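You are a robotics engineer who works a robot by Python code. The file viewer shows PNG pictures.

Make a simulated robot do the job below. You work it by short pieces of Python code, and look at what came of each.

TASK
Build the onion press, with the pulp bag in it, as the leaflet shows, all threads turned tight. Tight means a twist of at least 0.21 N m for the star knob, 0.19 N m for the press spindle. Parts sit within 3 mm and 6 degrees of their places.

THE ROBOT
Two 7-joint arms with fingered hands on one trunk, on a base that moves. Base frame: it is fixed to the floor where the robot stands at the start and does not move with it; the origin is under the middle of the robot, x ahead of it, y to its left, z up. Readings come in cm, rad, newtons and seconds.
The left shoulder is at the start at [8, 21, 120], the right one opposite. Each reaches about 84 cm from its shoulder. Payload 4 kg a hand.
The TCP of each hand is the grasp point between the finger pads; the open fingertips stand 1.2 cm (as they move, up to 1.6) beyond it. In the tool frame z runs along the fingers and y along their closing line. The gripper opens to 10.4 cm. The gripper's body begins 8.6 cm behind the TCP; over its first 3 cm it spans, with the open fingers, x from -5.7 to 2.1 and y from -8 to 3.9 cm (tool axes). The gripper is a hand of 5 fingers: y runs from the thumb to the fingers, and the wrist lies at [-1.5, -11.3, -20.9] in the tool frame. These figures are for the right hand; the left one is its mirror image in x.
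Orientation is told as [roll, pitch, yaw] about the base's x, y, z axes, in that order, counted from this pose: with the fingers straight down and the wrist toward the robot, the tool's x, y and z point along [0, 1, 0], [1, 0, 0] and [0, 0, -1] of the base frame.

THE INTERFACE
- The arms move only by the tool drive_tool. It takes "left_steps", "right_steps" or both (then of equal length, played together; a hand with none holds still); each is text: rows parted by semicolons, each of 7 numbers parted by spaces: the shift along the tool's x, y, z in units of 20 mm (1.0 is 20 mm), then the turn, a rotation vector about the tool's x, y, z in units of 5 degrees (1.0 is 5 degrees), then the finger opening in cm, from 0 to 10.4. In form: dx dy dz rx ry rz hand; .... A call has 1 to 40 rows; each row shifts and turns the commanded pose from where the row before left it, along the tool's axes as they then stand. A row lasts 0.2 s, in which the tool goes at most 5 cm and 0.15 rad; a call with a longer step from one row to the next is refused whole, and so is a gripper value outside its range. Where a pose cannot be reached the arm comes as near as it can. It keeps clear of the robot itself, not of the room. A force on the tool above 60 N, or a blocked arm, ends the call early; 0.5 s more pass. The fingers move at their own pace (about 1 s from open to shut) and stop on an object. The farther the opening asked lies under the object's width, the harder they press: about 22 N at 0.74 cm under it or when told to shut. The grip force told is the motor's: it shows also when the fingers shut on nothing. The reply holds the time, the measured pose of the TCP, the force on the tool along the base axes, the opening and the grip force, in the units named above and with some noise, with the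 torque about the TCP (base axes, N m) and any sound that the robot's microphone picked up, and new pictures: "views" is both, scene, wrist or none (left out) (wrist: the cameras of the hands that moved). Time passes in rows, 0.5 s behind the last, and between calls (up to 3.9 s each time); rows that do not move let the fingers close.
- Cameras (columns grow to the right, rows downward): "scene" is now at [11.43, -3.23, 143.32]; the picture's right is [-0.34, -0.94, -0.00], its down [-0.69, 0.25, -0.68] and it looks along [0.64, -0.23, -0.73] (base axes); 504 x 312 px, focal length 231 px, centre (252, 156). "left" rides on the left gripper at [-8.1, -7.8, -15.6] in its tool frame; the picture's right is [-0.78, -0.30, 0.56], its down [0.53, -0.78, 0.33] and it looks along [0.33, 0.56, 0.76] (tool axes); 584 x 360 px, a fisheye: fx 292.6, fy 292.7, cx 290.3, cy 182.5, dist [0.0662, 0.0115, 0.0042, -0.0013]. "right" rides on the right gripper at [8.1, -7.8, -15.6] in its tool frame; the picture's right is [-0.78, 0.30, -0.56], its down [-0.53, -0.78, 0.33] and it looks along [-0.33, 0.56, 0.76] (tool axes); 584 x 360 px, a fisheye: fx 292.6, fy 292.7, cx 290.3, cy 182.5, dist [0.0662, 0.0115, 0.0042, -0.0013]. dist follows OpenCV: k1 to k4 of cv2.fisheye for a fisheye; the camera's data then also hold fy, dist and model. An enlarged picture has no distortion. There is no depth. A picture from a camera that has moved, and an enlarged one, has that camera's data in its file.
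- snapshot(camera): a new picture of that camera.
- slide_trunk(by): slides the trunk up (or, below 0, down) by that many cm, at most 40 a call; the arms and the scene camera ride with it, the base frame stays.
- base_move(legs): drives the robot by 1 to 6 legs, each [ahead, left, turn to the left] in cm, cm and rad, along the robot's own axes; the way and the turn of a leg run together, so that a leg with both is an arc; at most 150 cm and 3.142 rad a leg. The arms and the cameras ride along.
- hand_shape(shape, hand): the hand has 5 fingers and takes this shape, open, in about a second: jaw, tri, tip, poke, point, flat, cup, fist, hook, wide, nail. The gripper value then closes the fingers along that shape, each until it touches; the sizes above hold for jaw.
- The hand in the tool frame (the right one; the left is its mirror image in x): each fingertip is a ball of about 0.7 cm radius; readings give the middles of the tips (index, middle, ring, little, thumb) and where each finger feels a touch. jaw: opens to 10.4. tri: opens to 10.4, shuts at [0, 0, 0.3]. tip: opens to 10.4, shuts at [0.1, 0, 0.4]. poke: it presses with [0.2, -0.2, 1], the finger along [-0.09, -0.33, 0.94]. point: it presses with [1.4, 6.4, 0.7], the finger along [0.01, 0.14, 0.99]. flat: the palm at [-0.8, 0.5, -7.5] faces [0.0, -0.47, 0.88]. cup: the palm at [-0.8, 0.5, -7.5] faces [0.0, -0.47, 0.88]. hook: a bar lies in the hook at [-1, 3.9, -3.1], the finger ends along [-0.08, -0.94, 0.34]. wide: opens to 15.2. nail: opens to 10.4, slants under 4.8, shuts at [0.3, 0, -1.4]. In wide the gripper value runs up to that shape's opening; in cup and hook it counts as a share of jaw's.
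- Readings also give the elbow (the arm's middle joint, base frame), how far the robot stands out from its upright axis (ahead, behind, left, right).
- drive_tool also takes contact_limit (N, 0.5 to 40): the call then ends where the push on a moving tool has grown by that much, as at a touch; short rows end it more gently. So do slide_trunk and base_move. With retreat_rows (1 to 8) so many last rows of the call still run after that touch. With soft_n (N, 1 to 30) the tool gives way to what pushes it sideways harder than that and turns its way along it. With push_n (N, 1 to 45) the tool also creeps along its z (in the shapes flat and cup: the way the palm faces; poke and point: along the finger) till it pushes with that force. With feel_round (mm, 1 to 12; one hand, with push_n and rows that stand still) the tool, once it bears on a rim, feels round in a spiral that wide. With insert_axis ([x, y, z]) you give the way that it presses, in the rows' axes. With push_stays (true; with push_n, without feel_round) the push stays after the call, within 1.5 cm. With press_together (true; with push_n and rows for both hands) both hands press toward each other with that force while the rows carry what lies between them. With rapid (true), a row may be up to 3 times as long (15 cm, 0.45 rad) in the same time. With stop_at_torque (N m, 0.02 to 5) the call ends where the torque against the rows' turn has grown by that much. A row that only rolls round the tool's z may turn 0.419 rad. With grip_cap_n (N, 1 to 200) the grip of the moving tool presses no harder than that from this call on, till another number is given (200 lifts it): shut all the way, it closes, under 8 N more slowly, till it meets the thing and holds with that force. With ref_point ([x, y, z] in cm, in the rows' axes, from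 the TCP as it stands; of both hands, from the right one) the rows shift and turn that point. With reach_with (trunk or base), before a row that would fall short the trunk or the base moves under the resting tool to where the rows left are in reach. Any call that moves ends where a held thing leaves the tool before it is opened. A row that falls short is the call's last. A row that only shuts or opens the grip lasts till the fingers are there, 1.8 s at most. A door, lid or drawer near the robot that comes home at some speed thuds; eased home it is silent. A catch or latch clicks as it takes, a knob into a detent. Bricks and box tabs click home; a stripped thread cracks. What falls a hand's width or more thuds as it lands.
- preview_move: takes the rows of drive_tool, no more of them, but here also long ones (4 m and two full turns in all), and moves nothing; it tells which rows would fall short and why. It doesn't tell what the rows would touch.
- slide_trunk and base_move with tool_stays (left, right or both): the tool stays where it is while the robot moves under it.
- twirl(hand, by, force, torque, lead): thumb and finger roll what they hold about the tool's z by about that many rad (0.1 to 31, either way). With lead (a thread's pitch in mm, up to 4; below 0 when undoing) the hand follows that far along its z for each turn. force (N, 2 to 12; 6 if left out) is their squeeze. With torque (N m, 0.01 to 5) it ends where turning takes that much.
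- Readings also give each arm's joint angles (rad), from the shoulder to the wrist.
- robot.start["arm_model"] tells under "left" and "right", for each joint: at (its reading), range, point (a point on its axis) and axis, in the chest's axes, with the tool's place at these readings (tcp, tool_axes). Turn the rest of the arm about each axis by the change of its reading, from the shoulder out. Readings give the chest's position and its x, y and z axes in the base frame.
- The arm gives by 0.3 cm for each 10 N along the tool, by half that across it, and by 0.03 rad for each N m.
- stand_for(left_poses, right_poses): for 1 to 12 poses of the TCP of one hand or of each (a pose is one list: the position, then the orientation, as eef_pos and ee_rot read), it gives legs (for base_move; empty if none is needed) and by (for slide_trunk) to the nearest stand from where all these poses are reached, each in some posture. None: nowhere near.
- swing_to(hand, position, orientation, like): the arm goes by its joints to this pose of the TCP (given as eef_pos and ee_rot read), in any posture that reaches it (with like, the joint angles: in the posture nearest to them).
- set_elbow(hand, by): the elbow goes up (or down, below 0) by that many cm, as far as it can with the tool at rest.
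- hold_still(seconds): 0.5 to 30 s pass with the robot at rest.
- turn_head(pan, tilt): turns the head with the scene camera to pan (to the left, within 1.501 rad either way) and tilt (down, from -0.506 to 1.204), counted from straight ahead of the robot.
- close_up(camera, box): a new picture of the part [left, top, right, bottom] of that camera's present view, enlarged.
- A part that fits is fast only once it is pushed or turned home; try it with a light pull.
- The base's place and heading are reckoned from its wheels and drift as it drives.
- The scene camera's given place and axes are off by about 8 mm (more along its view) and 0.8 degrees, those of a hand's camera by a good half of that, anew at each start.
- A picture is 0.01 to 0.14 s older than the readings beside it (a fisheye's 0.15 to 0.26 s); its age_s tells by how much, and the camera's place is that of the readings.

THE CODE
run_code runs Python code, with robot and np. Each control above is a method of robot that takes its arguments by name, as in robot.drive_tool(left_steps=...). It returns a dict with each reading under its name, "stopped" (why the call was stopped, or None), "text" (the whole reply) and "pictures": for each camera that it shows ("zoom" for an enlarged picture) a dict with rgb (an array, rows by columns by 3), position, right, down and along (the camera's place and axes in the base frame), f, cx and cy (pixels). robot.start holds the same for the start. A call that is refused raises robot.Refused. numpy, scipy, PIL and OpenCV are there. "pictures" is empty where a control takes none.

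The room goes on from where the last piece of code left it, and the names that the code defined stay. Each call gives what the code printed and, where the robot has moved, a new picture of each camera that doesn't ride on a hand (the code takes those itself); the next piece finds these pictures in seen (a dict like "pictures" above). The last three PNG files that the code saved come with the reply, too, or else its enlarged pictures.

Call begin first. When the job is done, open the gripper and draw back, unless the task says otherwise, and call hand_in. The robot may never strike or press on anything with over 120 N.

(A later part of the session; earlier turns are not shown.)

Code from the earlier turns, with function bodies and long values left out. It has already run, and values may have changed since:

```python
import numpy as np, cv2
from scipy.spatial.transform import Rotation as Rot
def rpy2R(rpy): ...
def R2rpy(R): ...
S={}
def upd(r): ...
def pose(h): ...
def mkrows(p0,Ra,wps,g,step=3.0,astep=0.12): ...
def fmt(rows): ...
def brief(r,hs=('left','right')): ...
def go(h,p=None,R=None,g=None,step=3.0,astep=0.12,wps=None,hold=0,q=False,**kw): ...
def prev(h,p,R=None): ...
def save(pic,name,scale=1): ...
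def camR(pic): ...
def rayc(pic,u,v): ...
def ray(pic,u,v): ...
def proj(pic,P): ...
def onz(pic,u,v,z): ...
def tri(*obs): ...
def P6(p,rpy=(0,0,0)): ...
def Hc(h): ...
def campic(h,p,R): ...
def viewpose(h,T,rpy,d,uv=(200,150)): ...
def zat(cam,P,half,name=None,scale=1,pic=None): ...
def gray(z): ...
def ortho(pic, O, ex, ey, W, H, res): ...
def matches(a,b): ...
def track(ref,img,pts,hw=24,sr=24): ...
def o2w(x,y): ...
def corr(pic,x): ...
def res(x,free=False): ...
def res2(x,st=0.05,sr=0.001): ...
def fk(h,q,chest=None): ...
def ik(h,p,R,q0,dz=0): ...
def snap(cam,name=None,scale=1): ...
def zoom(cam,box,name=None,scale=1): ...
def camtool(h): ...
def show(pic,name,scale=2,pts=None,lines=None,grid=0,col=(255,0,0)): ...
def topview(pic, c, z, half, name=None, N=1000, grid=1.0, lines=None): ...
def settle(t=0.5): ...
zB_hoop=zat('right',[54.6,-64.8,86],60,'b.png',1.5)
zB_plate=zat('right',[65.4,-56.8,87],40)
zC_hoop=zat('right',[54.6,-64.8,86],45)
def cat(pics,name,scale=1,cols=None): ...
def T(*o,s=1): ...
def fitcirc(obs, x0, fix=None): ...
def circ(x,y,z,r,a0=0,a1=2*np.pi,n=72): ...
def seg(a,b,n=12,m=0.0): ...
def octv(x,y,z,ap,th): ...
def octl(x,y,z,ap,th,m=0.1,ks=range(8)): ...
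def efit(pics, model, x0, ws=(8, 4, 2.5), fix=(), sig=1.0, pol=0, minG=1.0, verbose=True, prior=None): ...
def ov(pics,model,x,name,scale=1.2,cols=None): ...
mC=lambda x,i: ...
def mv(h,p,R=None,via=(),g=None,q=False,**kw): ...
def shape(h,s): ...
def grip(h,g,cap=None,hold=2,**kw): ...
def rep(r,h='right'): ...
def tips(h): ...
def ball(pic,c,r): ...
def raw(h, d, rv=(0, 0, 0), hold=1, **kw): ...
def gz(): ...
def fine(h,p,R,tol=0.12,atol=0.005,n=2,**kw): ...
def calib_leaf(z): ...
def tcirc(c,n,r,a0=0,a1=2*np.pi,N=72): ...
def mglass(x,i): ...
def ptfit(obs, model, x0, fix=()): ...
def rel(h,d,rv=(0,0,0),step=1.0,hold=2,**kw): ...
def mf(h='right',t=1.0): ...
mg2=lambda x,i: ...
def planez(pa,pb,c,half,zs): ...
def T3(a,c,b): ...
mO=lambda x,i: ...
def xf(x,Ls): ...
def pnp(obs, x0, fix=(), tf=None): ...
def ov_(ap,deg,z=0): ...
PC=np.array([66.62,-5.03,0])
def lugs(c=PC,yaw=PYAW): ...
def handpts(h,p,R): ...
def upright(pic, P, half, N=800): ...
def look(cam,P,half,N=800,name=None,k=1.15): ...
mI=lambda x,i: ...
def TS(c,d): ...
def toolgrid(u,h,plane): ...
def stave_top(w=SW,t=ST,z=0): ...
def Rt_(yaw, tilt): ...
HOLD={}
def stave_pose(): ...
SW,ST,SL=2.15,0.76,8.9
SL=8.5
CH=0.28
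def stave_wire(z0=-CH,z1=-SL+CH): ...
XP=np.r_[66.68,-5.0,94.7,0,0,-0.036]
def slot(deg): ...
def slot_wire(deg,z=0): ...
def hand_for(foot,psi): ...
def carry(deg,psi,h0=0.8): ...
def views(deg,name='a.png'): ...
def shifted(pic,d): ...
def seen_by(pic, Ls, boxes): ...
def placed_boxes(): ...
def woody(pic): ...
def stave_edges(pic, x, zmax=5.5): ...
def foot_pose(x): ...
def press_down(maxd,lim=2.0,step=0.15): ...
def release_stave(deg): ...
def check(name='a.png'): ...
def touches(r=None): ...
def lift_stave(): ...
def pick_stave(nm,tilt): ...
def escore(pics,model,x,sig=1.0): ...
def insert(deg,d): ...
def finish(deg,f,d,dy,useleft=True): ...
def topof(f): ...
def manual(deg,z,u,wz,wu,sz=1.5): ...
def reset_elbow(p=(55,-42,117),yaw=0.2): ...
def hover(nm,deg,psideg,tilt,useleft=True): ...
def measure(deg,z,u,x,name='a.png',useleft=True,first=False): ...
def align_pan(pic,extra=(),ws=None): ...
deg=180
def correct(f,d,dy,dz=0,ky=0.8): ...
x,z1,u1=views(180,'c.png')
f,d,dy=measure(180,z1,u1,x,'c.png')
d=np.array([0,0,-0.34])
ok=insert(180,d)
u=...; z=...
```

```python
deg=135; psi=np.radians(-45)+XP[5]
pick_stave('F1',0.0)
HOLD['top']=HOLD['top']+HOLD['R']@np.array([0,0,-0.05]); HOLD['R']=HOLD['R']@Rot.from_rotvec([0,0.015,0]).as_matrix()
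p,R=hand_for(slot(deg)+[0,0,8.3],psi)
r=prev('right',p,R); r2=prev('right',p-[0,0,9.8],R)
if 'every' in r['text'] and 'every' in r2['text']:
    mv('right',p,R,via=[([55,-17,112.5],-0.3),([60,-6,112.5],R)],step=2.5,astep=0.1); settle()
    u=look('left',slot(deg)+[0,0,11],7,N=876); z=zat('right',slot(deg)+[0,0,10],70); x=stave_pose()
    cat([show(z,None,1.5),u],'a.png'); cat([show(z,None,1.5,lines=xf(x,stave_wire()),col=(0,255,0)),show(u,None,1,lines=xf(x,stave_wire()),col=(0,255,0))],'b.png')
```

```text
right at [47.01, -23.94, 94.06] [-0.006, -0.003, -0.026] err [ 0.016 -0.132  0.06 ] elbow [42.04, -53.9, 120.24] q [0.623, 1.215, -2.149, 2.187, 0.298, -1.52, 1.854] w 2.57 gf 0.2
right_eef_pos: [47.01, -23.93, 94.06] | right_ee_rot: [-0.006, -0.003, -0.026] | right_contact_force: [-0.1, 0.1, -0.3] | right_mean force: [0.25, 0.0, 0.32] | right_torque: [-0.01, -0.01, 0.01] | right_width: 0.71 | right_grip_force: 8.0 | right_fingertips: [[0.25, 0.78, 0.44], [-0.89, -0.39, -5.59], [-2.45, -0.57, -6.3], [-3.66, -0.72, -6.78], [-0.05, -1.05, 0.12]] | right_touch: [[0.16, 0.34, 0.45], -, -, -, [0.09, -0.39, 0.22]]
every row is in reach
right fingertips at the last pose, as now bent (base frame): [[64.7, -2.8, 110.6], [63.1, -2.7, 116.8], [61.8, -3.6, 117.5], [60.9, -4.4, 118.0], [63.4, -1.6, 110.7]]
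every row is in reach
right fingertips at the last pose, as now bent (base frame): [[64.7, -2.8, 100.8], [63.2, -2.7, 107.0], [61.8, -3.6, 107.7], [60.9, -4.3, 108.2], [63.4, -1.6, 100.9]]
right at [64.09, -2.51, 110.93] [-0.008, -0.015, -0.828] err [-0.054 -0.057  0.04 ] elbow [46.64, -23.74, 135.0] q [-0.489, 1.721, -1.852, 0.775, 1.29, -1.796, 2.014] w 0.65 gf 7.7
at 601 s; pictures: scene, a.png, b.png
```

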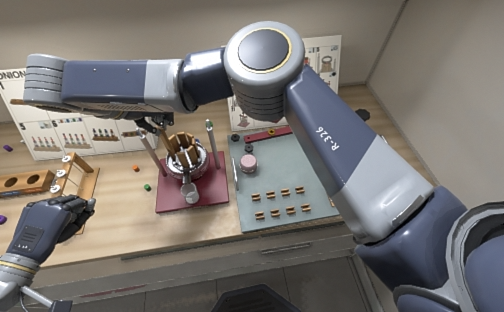

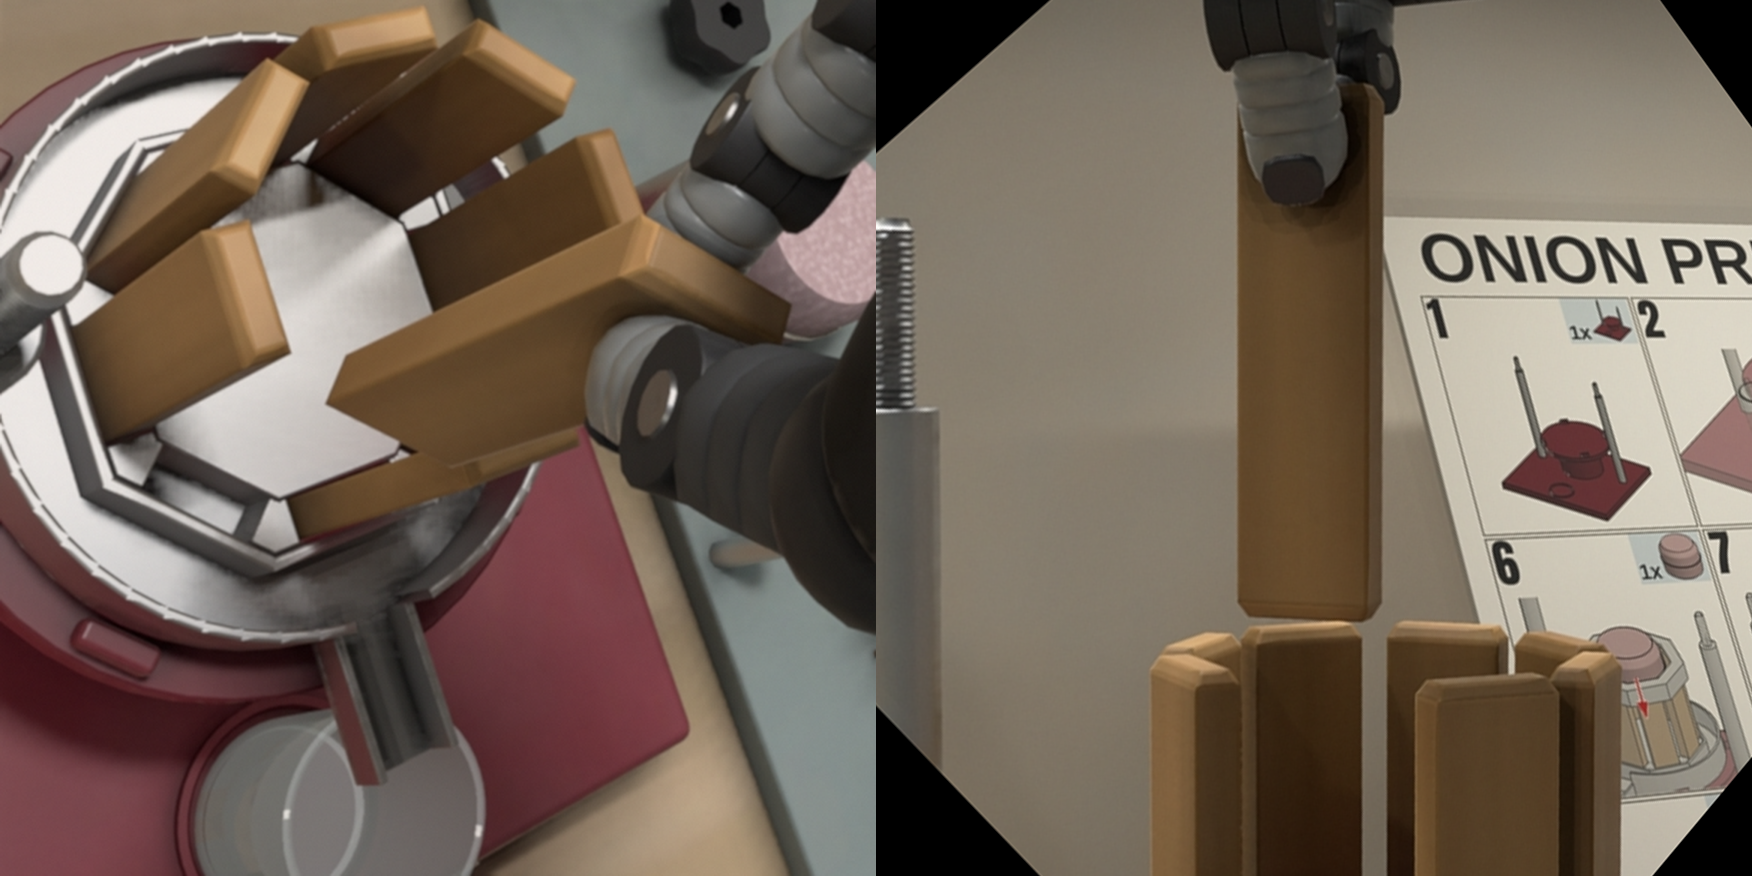

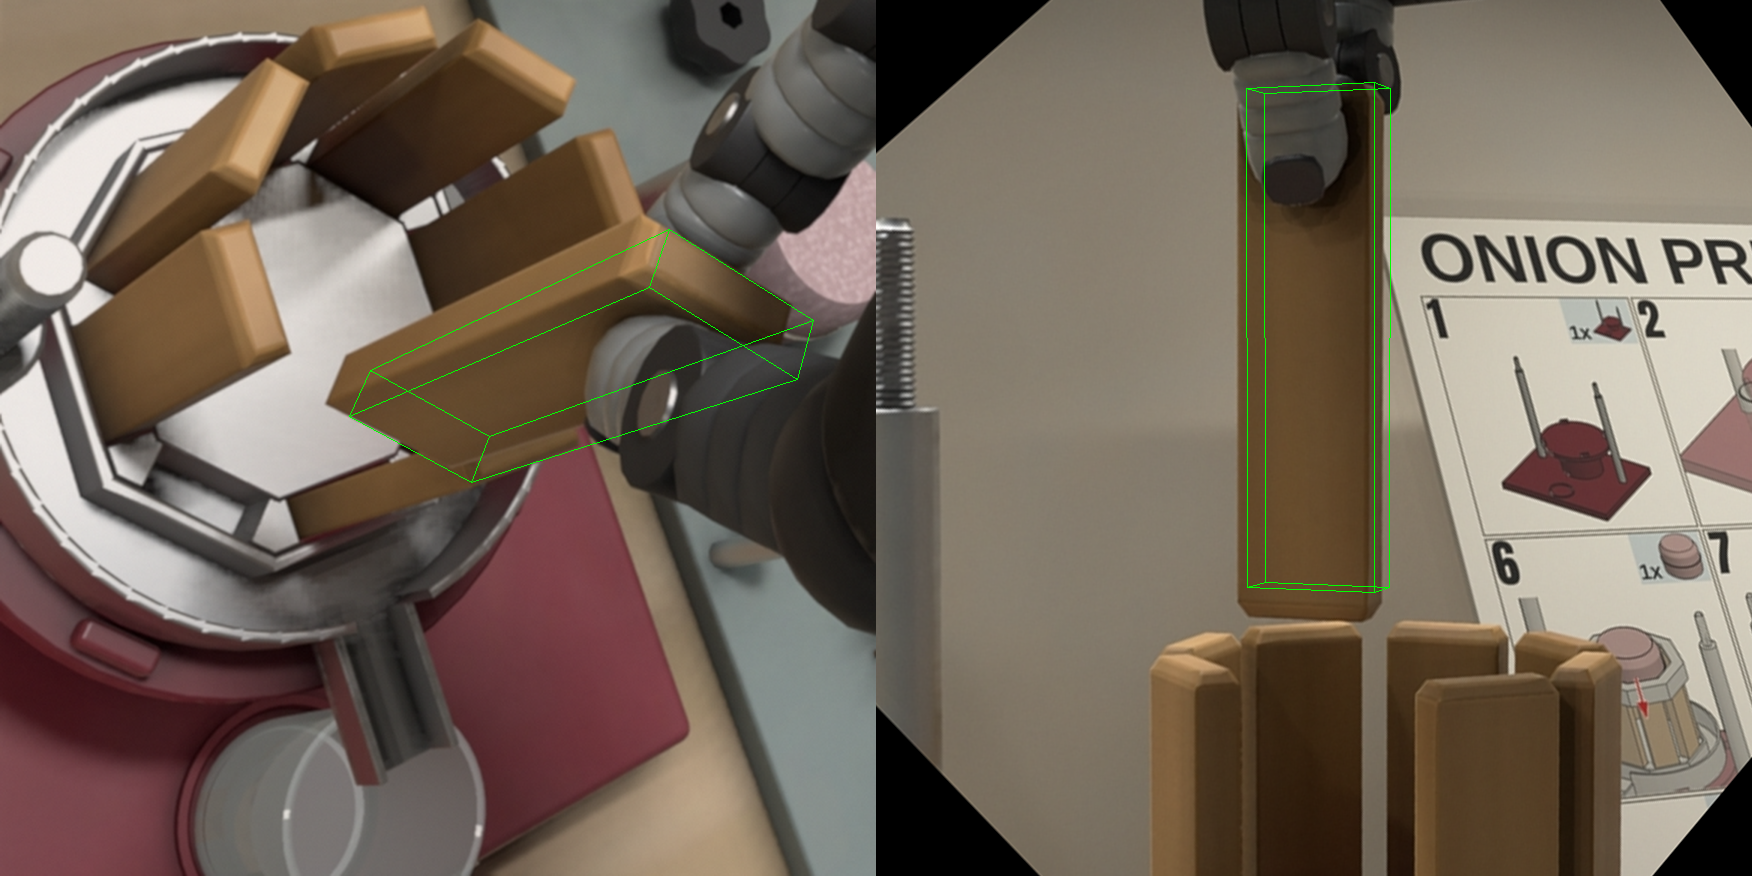

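```python
za,dz=align_pan(z,[np.vstack(xf(x,stave_wire()))])
P=lambda k:[k[0]*ST/2,k[1]*SW/2,SL-CH if k[2] else CH]
wz={(1,1,0):(347,354),(-1,1,0):(326,403),(-1,-1,0):(450,466),(1,1,1):(642,215),(-1,1,1):(620,274)}; wu={(-1,1,0):(1238,601),(-1,-1,0):(1368,606),(1,-1,0):(1382,601),(-1,-1,1):(1368,97)}
f=pnp([(za,P(k),uv,1.5) for k,uv in wz.items()]+[(u,P(k),(uv[0]-876,uv[1]),1) for k,uv in wu.items()],foot_pose(x))
p,R=pose('right'); Mf=Rot.from_rotvec([f[3],f[4],0]).as_matrix()@Rot.from_rotvec([0,0,f[5]]).as_matrix()
HOLD['R']=R.T@Mf; HOLD['top']=R.T@(f[:3]+dz+Mf@[0,0,SL]-p)
d=slot(deg)-f[:3]; dy=psi-f[5]; print(d,dy)
# aim 1 mm outward on the way down, where the gap is wider
correct(f,d+0.1*np.array([-.7,.7,0]),dy,-0.3,1.0)
r=rel('right',[0,0,d[2]+0.3+0.7],step=0.6,contact_limit=2.5); print(r['stopped']); settle()
x,z1,u1=views(135,'c.png')
u=look('left',slot(deg)+[0,0,5],6,N=876); z=zat('right',slot(deg)+[0,0,4],62); cat([show(z,None,1.5),u],'a.png')
f,d,dy=measure(135,z1,u1,x,'c.png',first=True)
```

```text
align [-0.11  -0.151]
pnp [ 64.283  -2.313 102.807   0.002  -0.003  -0.804] res [1.4 1.2 0.1 1.3 0.2 1.3 1.6 1.  1.4]
[-0.069 -0.037 -8.107] -0.017788155661078386
None
align [-0.01   0.038]
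align [0.03  0.003]
score 6.96 [68, 17] to slot [ 0.058  0.066 -0.856] tilt [-0.034 -0.004] dyaw 0.011 vs prediction [-0.046 -0.146  0.141 -0.035 -0.001 -0.011]
at 606 s; pictures: scene, a.png, c.png
```

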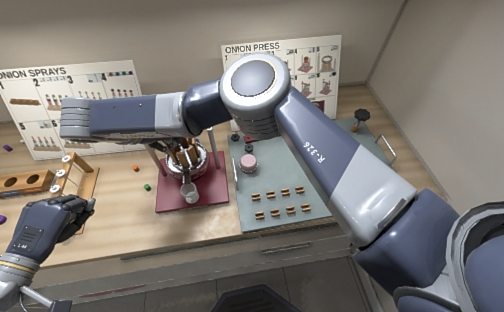

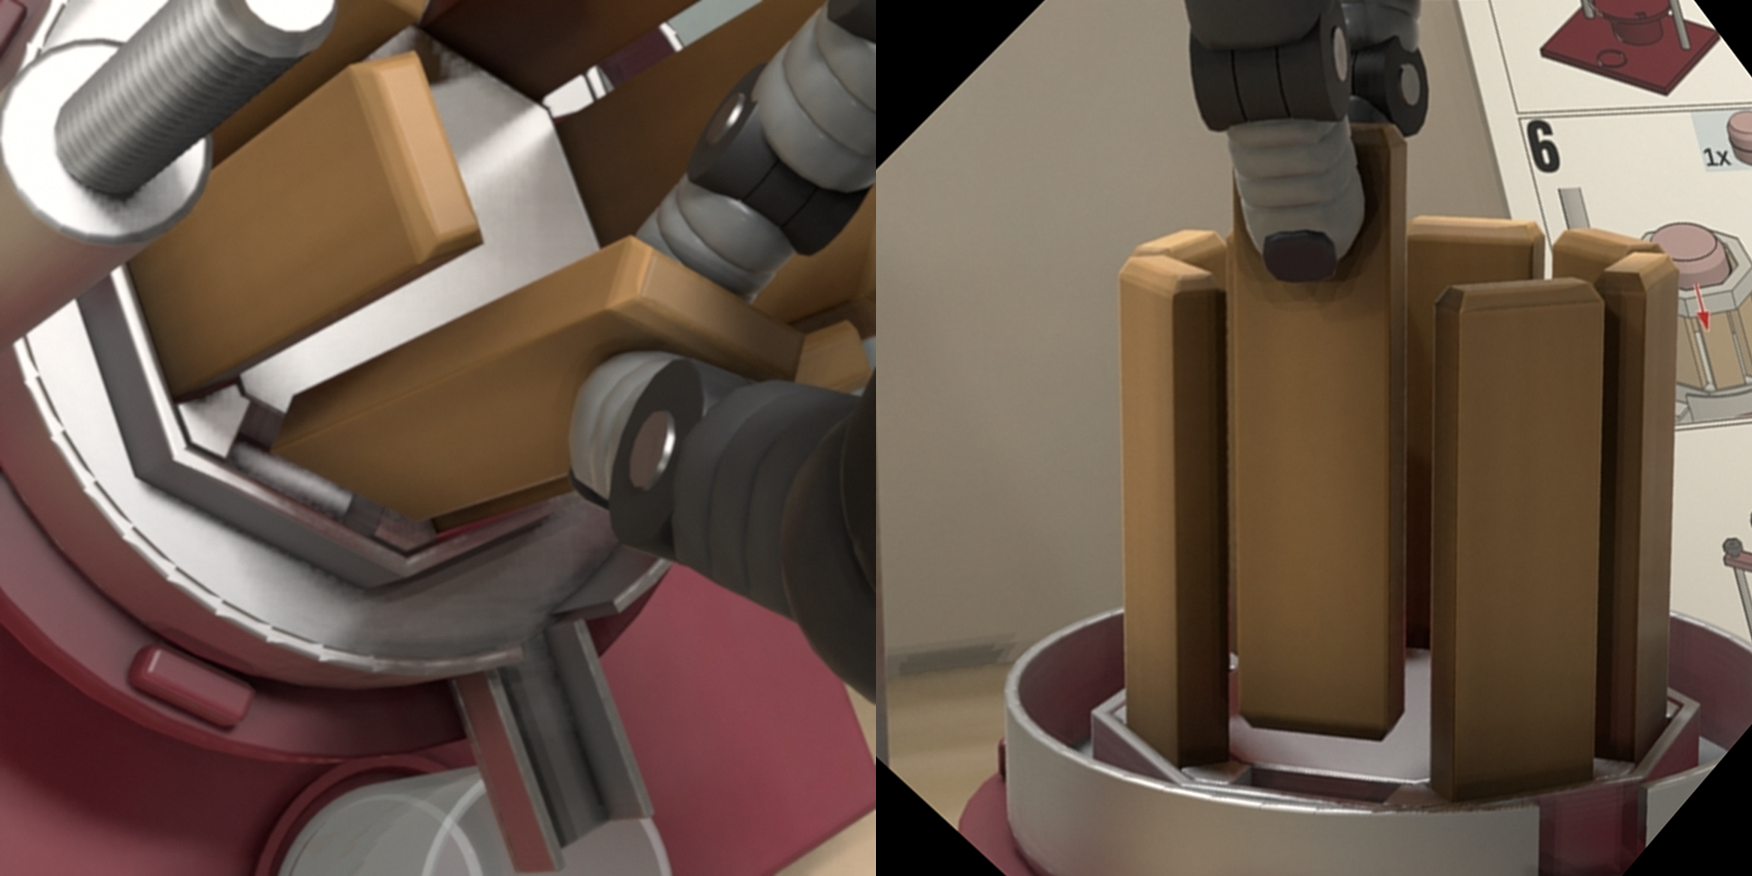

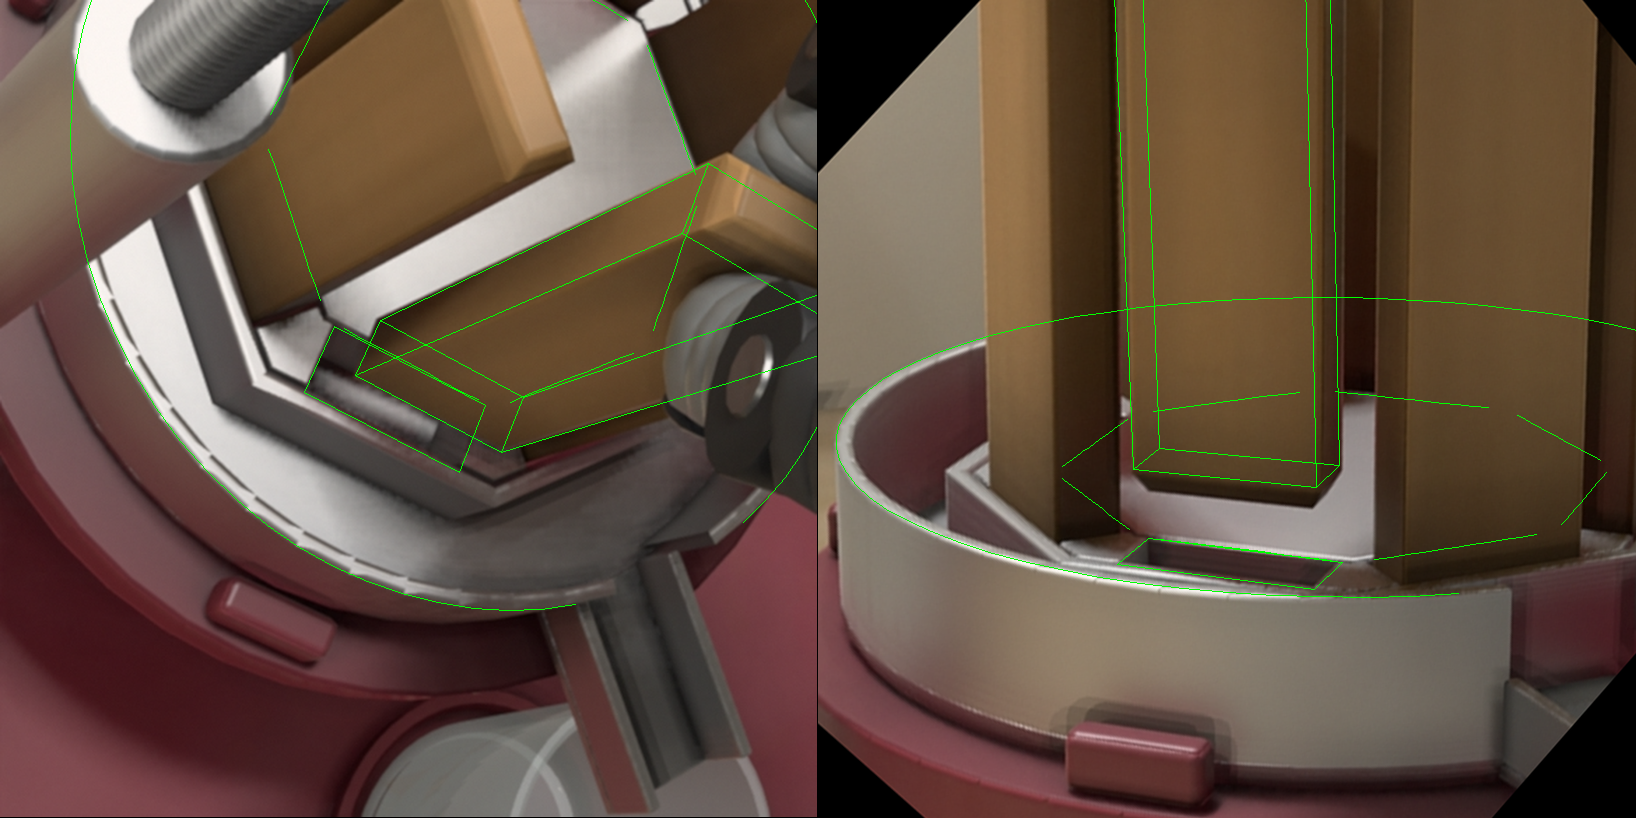

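```python
r=raw('right',[0.05,0.06,-0.45],hold=1); d=np.array([0,0,-0.40])
ok=insert(135,d); print(ok)
if ok: release_stave(135); za,ua=check()
else:
    u=look('left',slot(135)+[0,0,3],5,N=876); z=zat('right',slot(135)+[0,0,2],55); cat([show(z,None,1.5),u],'a.png')
```

```text
went 1.87 stopped F [0.02 0.5  1.02]
depth 1.47
True
right_eef_pos: [63.93, -2.2, 101.14] | right_ee_rot: [-0.008, -0.016, -0.846] | right_contact_force: [-0.5, -0.5, 0.5] | right_mean force: [0.25, 0.07, 0.57] | right_torque: [0.01, 0.01, 0.01] | right_width: 1.4 | right_grip_force: 0.0 | right_fingertips: [[0.0, 1.37, 0.41], [-0.75, -0.45, -4.93], [-2.49, -0.77, -5.67], [-3.65, -0.69, -6.43], [0.0, -1.53, 0.3]]
right_eef_pos: [63.93, -2.2, 101.15] | right_ee_rot: [-0.008, -0.016, -0.846] | right_contact_force: [0.4, 0.8, -0.5] | right_mean force: [-0.08, -0.06, -0.15] | right_torque: [0.01, 0.0, 0.01] | right_width: 2.05 | right_grip_force: 0.1 | right_fingertips: [[-0.08, 1.65, 0.42], [-0.83, -0.35, -4.73], [-2.48, -0.75, -5.61], [-3.63, -0.79, -6.2], [-0.04, -1.76, 0.35]]
align [-0.002 -0.013]
align [0.042 0.007]
at 616 s; pictures: scene, a.png
```

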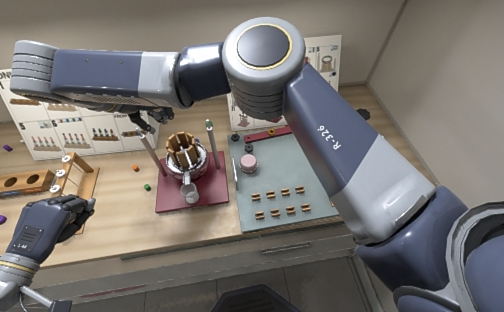

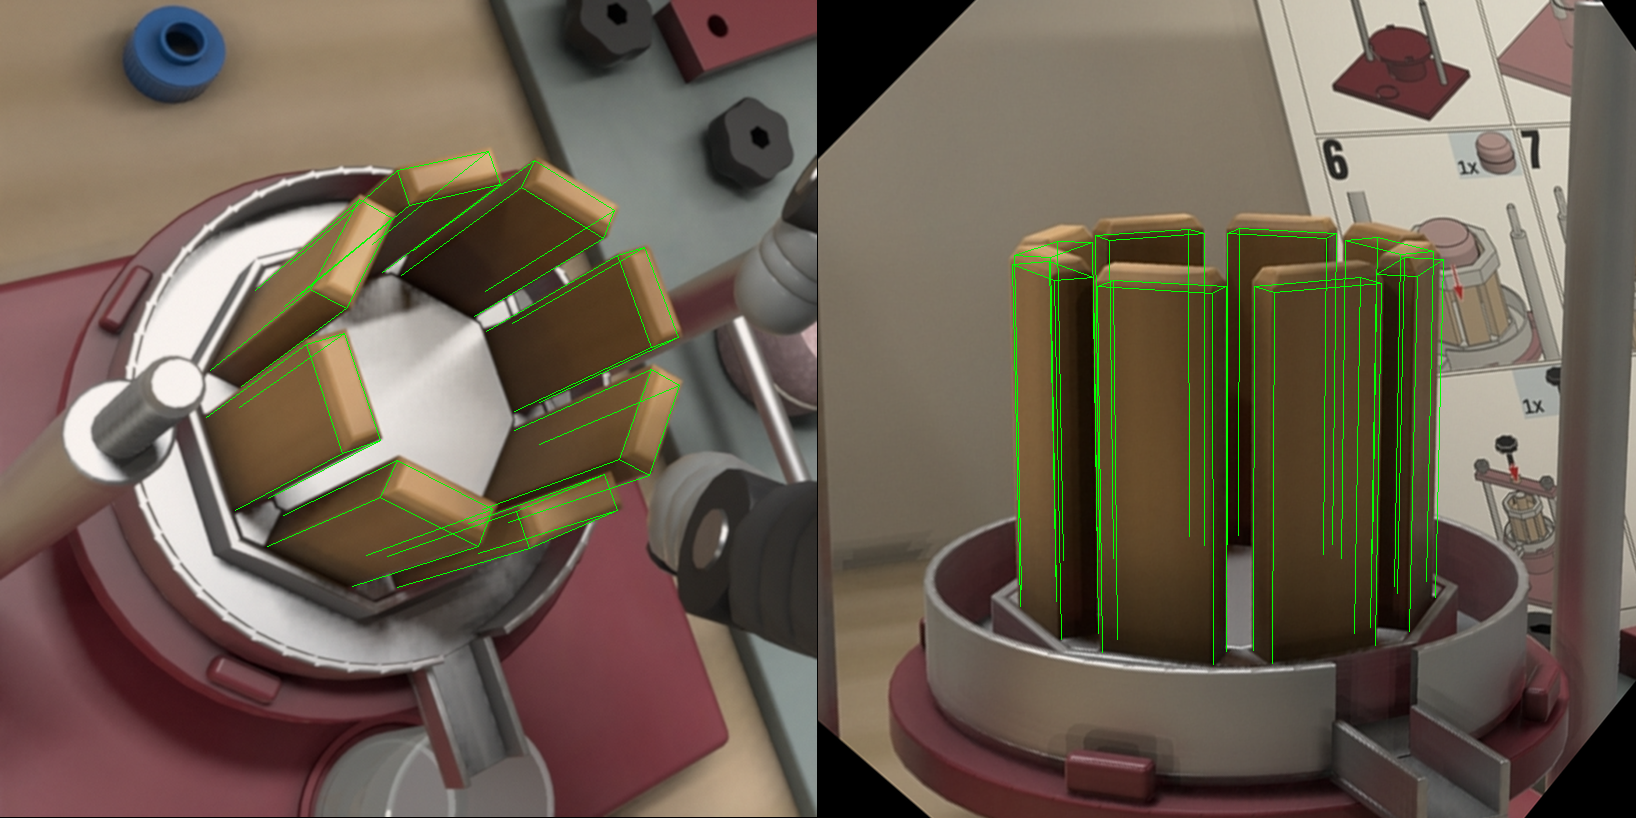

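```python
mv('right',[56,-40,114],0.0,via=[([60,-6,113],-0.4),([56,-20,114],0.0)])
reset_elbow((56,-45,114),0.0)
mv('right',[55,-64,100],-0.5,via=[([55,-58,108],-0.3)]); settle()
zH_hoop=zat('right',[53.5,-63.5,87],65); zH_plate=zat('right',[64.5,-55.5,88],50); zH_spin=zat('right',[72.5,-66,91],55)
cat([zH_hoop,zH_plate,zH_spin,zB_plate],'a.png',1.3,2)
```

```text
right at [56.03, -39.96, 113.91] [-0.002, 0.0, 0.0] err [ 0.03  0.04 -0.09] elbow [26.46, -65.28, 131.07] q [1.283, 1.634, -1.361, 2.122, 1.237, -1.293, 0.892] w 2.05 gf 0.1
None [1.286, 1.19, -1.073, 2.066, 1.061, -1.62, 0.513] [25.95, -62.99, 117.53]
right at [55.0, -64.08, 99.96] [-0.001, 0.0, -0.502] err [ 0.   -0.08 -0.04] elbow [16.72, -58.21, 109.86] q [1.635, 0.866, -1.278, 1.752, 0.646, -1.306, 0.379] w 2.05 gf 0.1
at 628 s; pictures: scene, a.png
```

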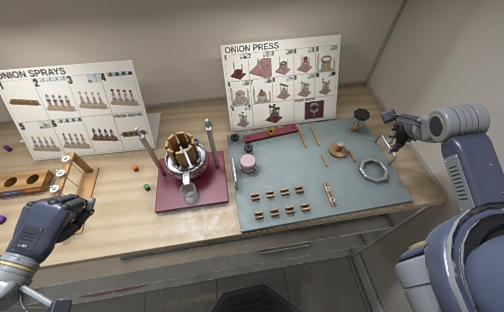

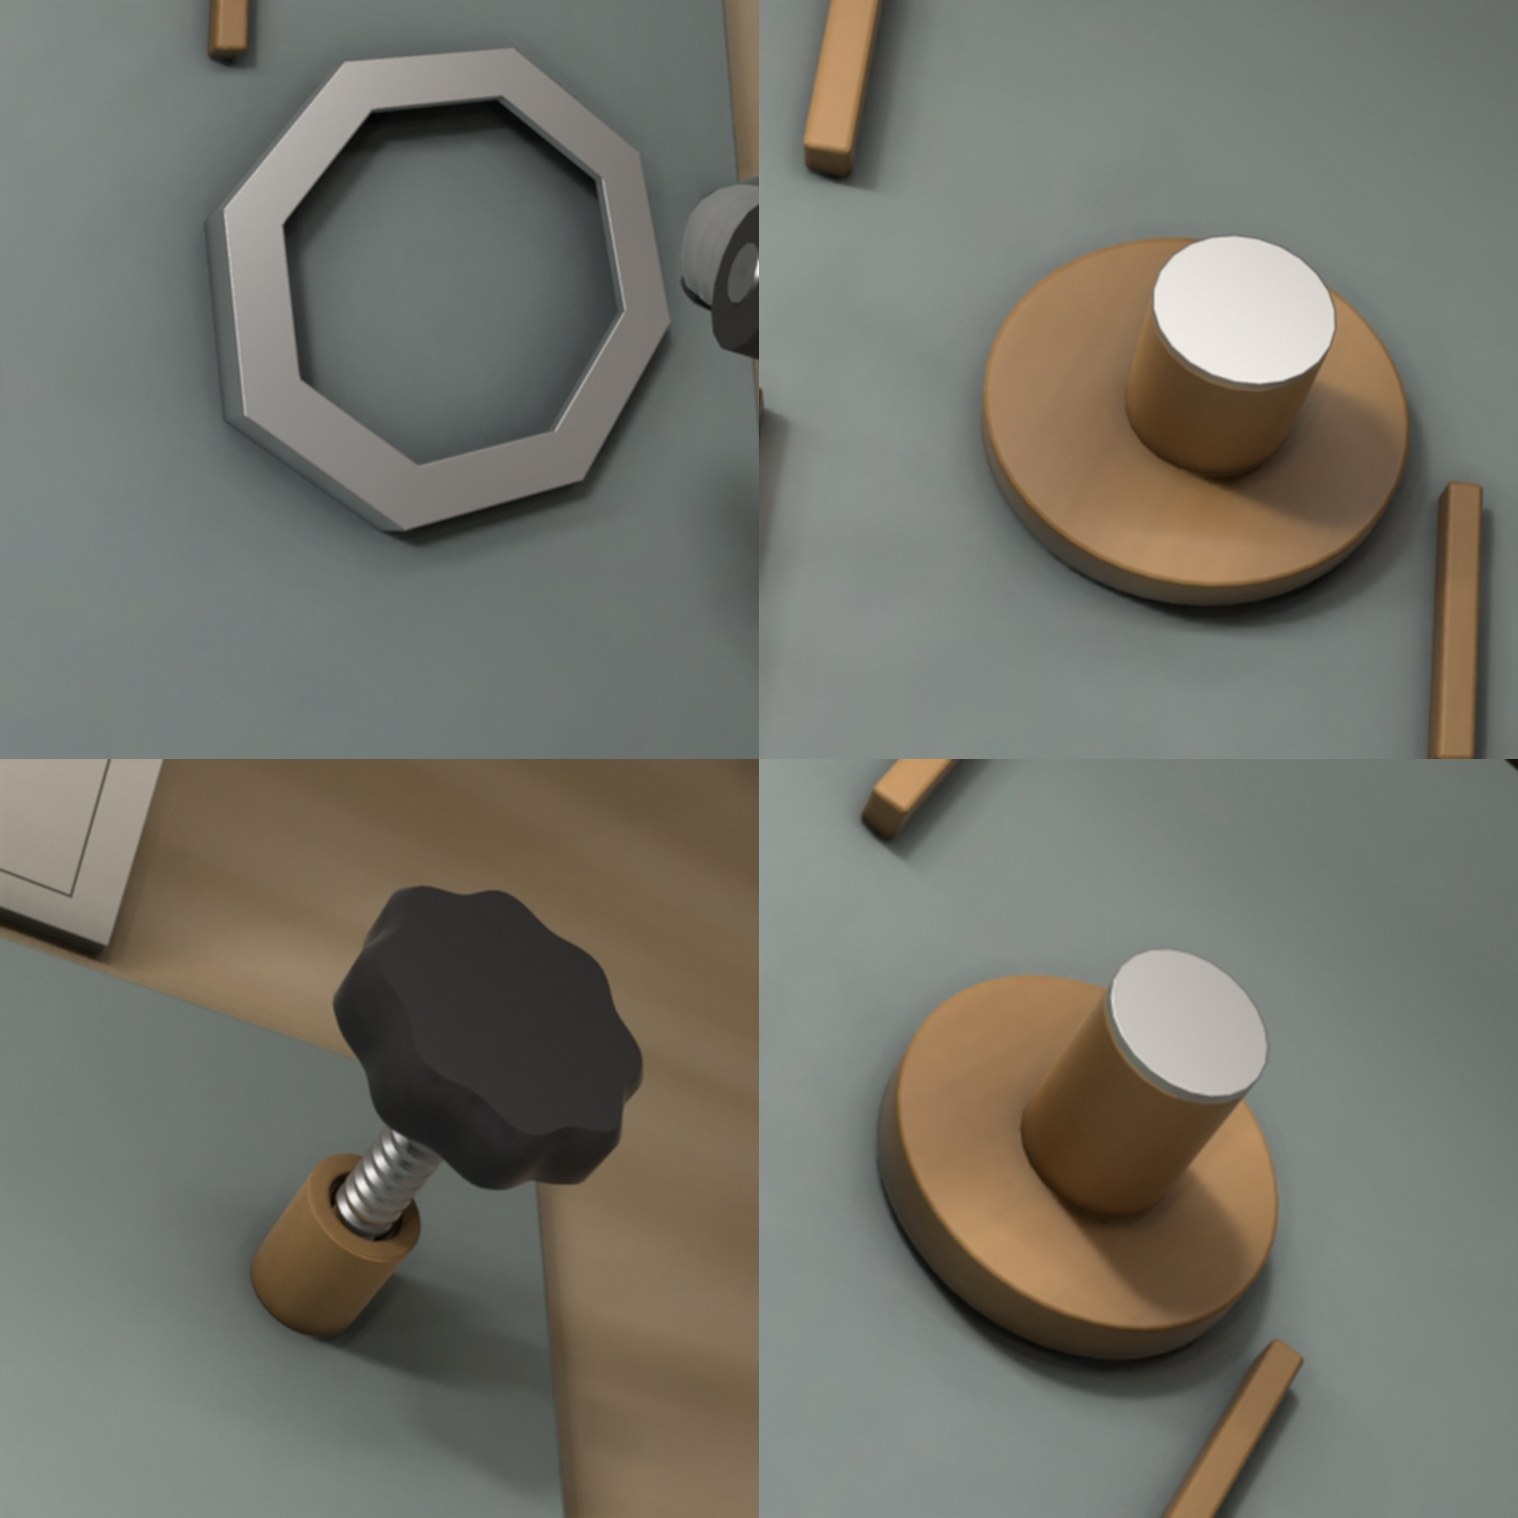

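```python
import os, glob
print(os.getcwd()); print([os.path.basename(f) for f in sorted(glob.glob('*.png'),key=os.path.getmtime)])
```

```text
/workdir/runs/start0
['b.png', 'c.png', 'a.png']
at 628 s; pictures: none, as the robot has not moved
```

```python
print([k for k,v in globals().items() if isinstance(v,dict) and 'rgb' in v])
sc=snap('scene','a.png',2)
wr=snap('right','b.png',2)
print(S['right_eef_pos'],S['right_ee_rot'],S['right_elbow'])
```

```text
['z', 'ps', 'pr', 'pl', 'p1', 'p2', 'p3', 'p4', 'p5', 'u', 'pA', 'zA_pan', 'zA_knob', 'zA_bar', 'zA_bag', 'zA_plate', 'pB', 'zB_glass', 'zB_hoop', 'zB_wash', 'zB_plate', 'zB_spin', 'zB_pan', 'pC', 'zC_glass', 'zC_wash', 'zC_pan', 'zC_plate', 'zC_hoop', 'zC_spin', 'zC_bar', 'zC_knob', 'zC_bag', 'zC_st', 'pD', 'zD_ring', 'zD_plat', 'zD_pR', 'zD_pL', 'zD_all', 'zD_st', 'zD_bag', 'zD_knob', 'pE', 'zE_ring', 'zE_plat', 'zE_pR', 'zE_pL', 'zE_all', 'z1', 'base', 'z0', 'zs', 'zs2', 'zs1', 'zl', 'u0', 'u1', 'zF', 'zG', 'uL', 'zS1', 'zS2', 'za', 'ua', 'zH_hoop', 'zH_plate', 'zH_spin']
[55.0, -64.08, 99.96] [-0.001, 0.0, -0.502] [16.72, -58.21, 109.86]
at 628 s; pictures: a.png, b.png
```

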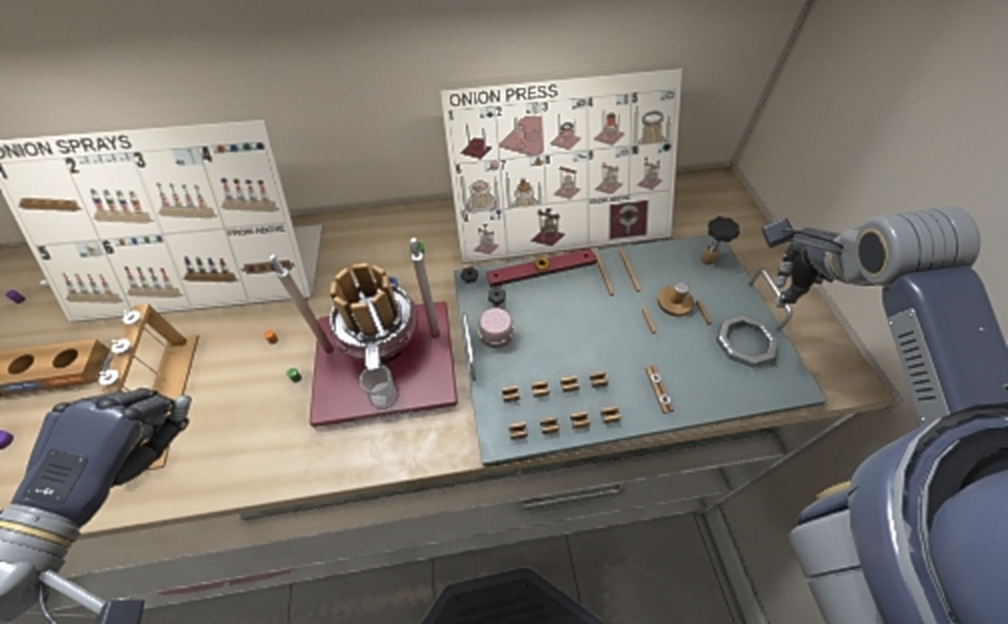

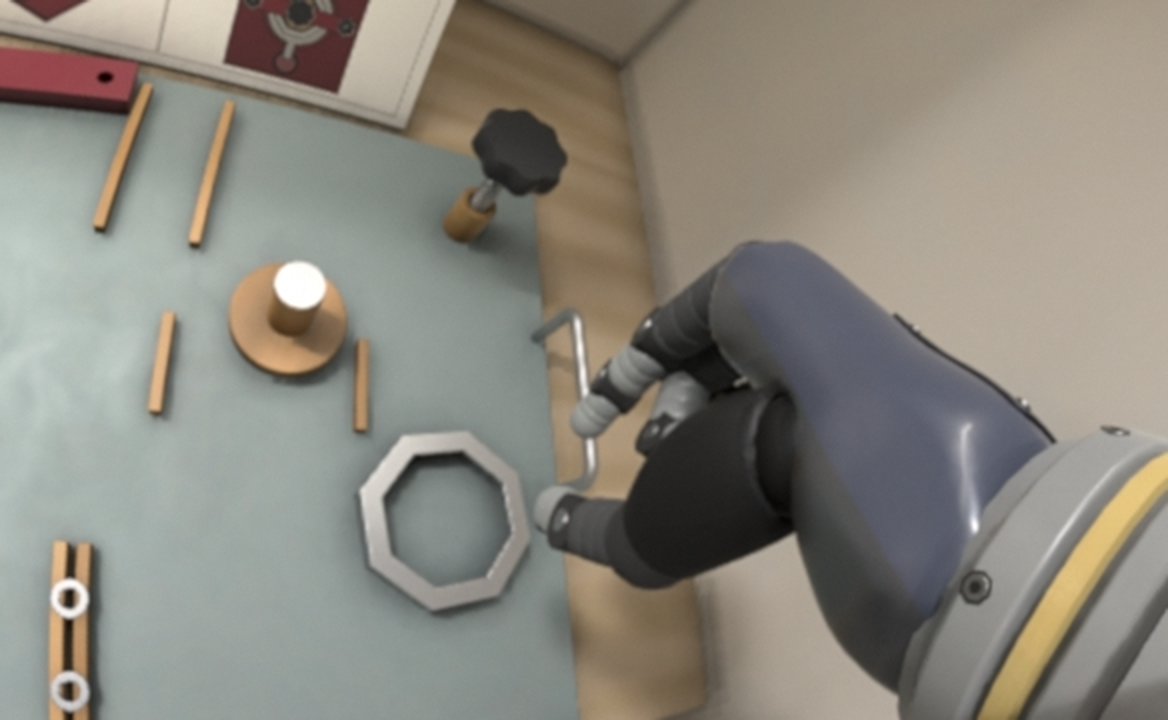

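```python
z1=zoom('scene',[218,44,344,88],'a.png',1)
z2=zoom('scene',[222,74,344,134],'b.png',1)
obsH=[(zH_hoop,[(345,62),(514,48),(639,151),(670,323),(583,479),(404,529),(245,415),(224,209)],1.3),]
oH=[(345,62),(514,48),(639,151),(670,323),(583,479),(404,529),(245,415),(224,209)]
iH=[(372,110),(502,96),(602,177),(625,311),(555,431),(419,464),(301,379),(283,225)]
oB=[(448,137),(611,222),(691,395),(649,570),(486,654),(296,573),(205,371),(277,188)]
iB=[(451,192),(580,257),(642,392),(606,529),(481,588),(337,526),(270,375),(321,235)]
for L,p,s in((oH,zH_hoop,1.3),(iH,zH_hoop,1.3),(oB,zB_hoop,1.5),(iB,zB_hoop,1.5)):
    P=np.array([onz(p,u/s,v/s,87.5) for u,v in L]); c=P.mean(0); d=P-c
    print(c,np.hypot(d[:,0],d[:,1])*np.cos(np.pi/8),np.degrees(np.arctan2(d[:,1],d[:,0]))%45)
zI=zat('right',[54.3,-64.3,87.3],62,'c.png',1.3)
```

```text
[ 54.72  -64.303  87.5  ] [4.35  4.345 4.36  4.367 4.364 4.347 4.352 4.361] [29.248 28.965 29.423 28.751 29.296 28.911 29.017 28.987]
[ 54.717 -64.304  87.5  ] [3.349 3.344 3.355 3.359 3.356 3.32  3.337 3.344] [29.348 29.354 29.199 28.909 29.139 28.908 29.265 29.24 ]
[ 54.628 -64.213  87.5  ] [4.332 4.342 4.326 4.365 4.355 4.323 4.343 4.357] [29.062 29.341 28.917 29.383 28.9   29.189 29.066 29.037]
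[ 54.622 -64.207  87.5  ] [3.334 3.353 3.337 3.354 3.326 3.327 3.318 3.341] [29.295 29.211 29.112 28.842 28.956 28.996 29.267 29.265]
at 628 s; pictures: a.png, b.png, c.png
```

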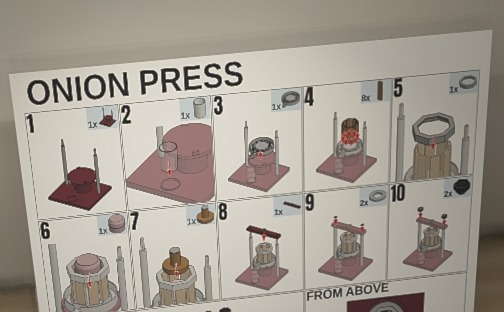

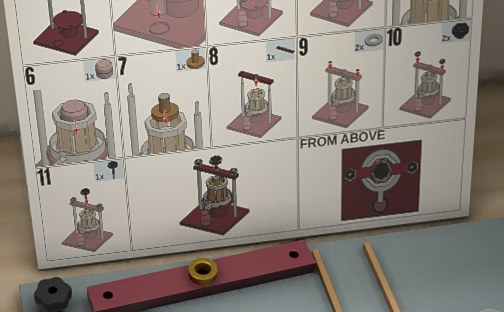

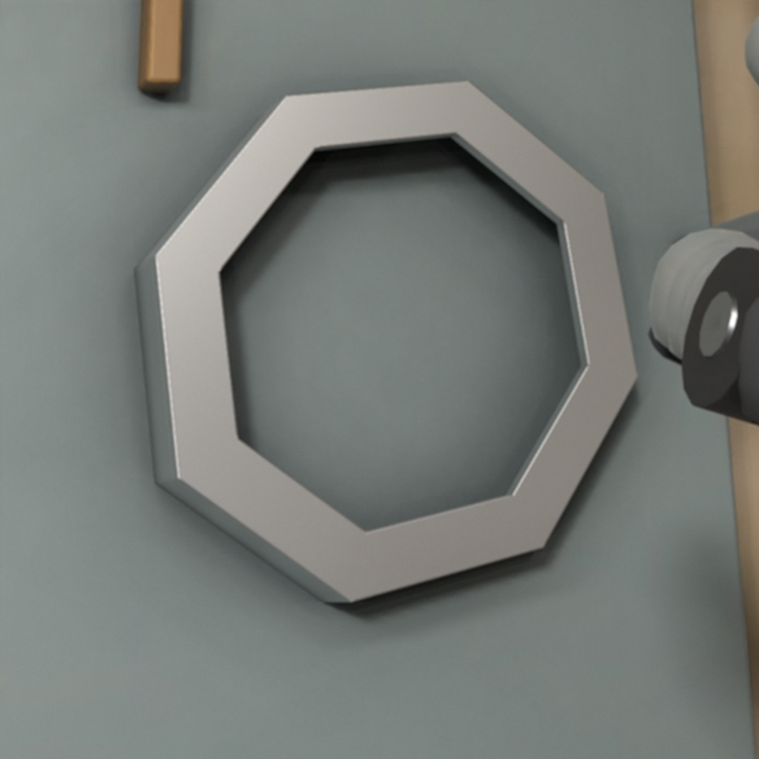

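```python
def mHoop(x,i): return octl(x[0],x[1],x[2],x[3],x[5])+octl(x[0],x[1],x[2],x[4],x[5])
xh=efit([zB_hoop,zH_hoop,zI],mHoop,[54.68,-64.27,87.5,4.35,3.35,np.radians(6.6)],ws=(5,3,2))
xh2=efit([zB_hoop,zH_hoop,zI,zC_hoop],mHoop,xh,ws=(5,3,2))
# skirt bottom from the side face
for (u,v),(u2,v2) in (((157,257),(136,272)),((178,477),(158,481))):
    P=onz(zI,u/1.3,v/1.3,xh[2]); 
    zz=np.arange(85.5,87.5,0.01); U=proj(zI,np.c_[np.full(len(zz),P[0]),np.full(len(zz),P[1]),zz])*1.3
    k=np.linalg.norm(U-[u2,v2],axis=1).argmin(); print(P,zz[k])
show(zI,'a.png',1.3,lines=mHoop(xh,0)+octl(xh[0],xh[1],86.05,xh[3],xh[5]))
zz=look('scene',[54.7,-64.3,87],7,name='b.png')
```

```text
fit [ 54.733 -64.358  87.335   4.382   3.367   0.114] n 407 med px 0.27 inl 0.91
fit [ 54.721 -64.314  87.444   4.367   3.353   0.114] n 440 med px 0.31 inl 0.90
[ 56.015 -59.827  87.335] 85.84000000000017
[ 52.45  -60.22   87.335] 86.07000000000029
at 628 s; pictures: a.png, b.png
```

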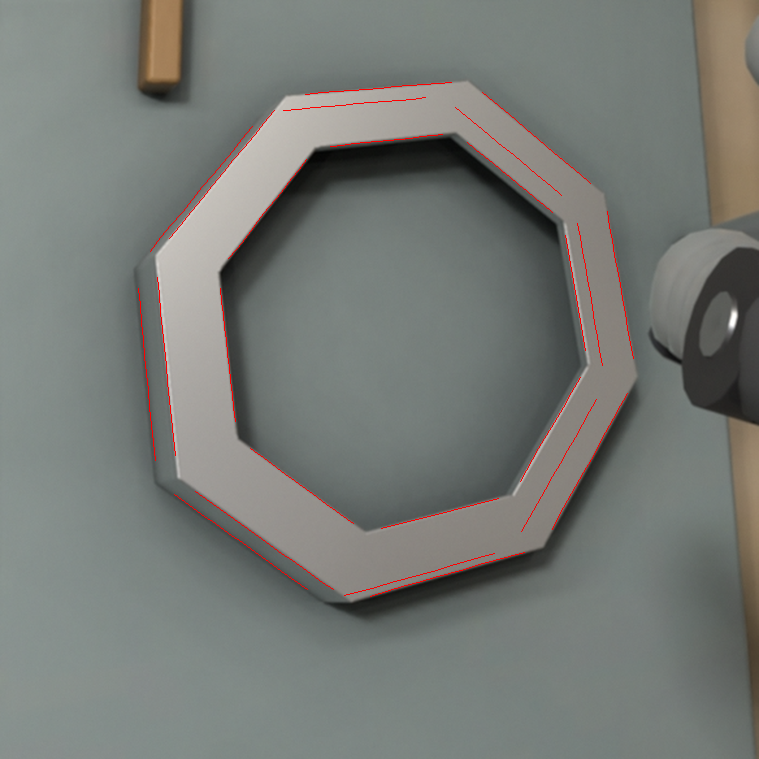

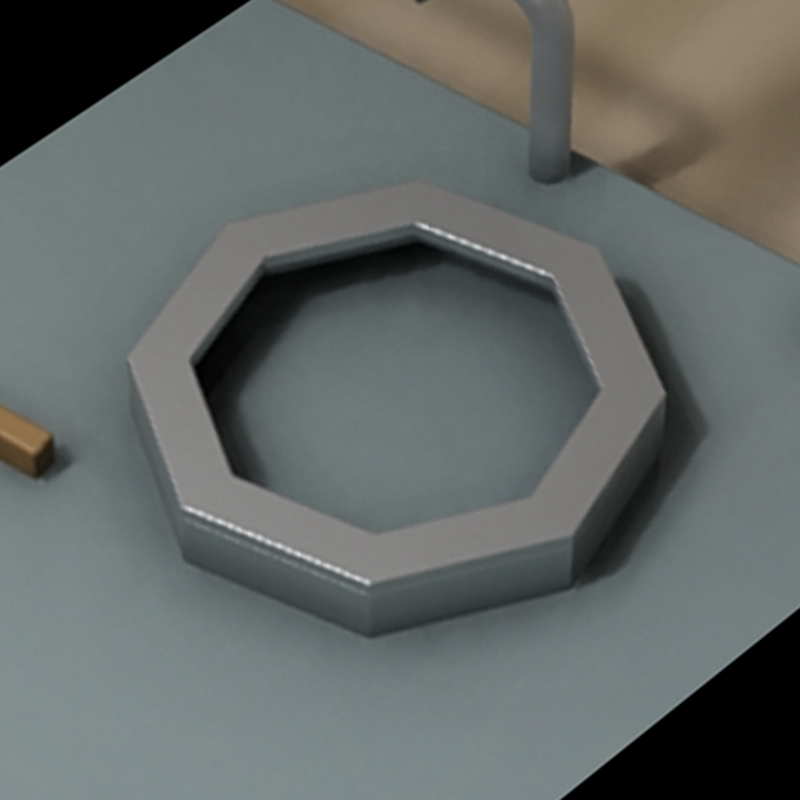

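```python
print(onz(zz,552,175,86.05), onz(wr,537/2,337/2,86.05))
print(T((sc,763,271),(wr,572,316),s=2))
shape('right','tri')
print(S['right_fingertips'])
mv('right',[54.73,-64.35,97],0.114)
r=grip('right',8.8); print(S['right_fingertips'])
r=grip('right',10.4); print(S['right_fingertips'])
wr2=snap('right','a.png',2)
```

```text
[ 55.965 -71.121  86.05 ] [ 66.051 -71.382  86.05 ]
[ 64.744 -70.255  91.759   0.12 ]
[[0.72, 5.75, 0.32], [-0.92, 5.52, 0.39], [-2.48, -0.75, -5.61], [-3.63, -0.79, -6.2], [0.0, -5.79, 0.15]]
right at [54.75, -64.37, 97.0] [-0.001, 0.002, 0.113] err [ 0.02 -0.02  0.  ] elbow [15.19, -58.97, 111.52] q [1.682, 0.929, -1.3, 1.515, 1.178, -1.164, -0.466] w 9.58 gf 0.1
right_eef_pos: [54.75, -64.38, 97.01] | right_ee_rot: [-0.001, 0.002, 0.111] | right_contact_force: [1.3, -0.2, 0.0] | right_mean force: [0.01, 0.12, 0.06] | right_torque: [-0.01, -0.03, 0.01] | right_width: 8.82 | right_grip_force: 0.1 | right_fingertips: [[0.88, 5.06, 0.41], [-0.86, 5.13, 0.37], [-2.51, -0.76, -5.47], [-3.63, -0.79, -6.2], [-0.04, -5.21, 0.31]]
[[0.88, 5.06, 0.41], [-0.86, 5.13, 0.37], [-2.51, -0.76, -5.47], [-3.63, -0.79, -6.2], [-0.04, -5.21, 0.31]]
right_eef_pos: [54.75, -64.38, 97.01] | right_ee_rot: [-0.001, 0.002, 0.111] | right_contact_force: [-0.7, 0.4, 0.6] | right_mean force: [-0.06, 0.0, -0.16] | right_torque: [-0.01, 0.01, 0.0] | right_width: 9.72 | right_grip_force: 0.1 | right_fingertips: [[0.89, 5.7, 0.43], [-0.85, 5.95, 0.41], [-2.51, -0.76, -5.47], [-3.63, -0.79, -6.2], [-0.05, -6.0, 0.13]]
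[[0.89, 5.7, 0.43], [-0.85, 5.95, 0.41], [-2.51, -0.76, -5.47], [-3.63, -0.79, -6.2], [-0.05, -6.0, 0.13]]
at 640 s; pictures: scene, a.png
```

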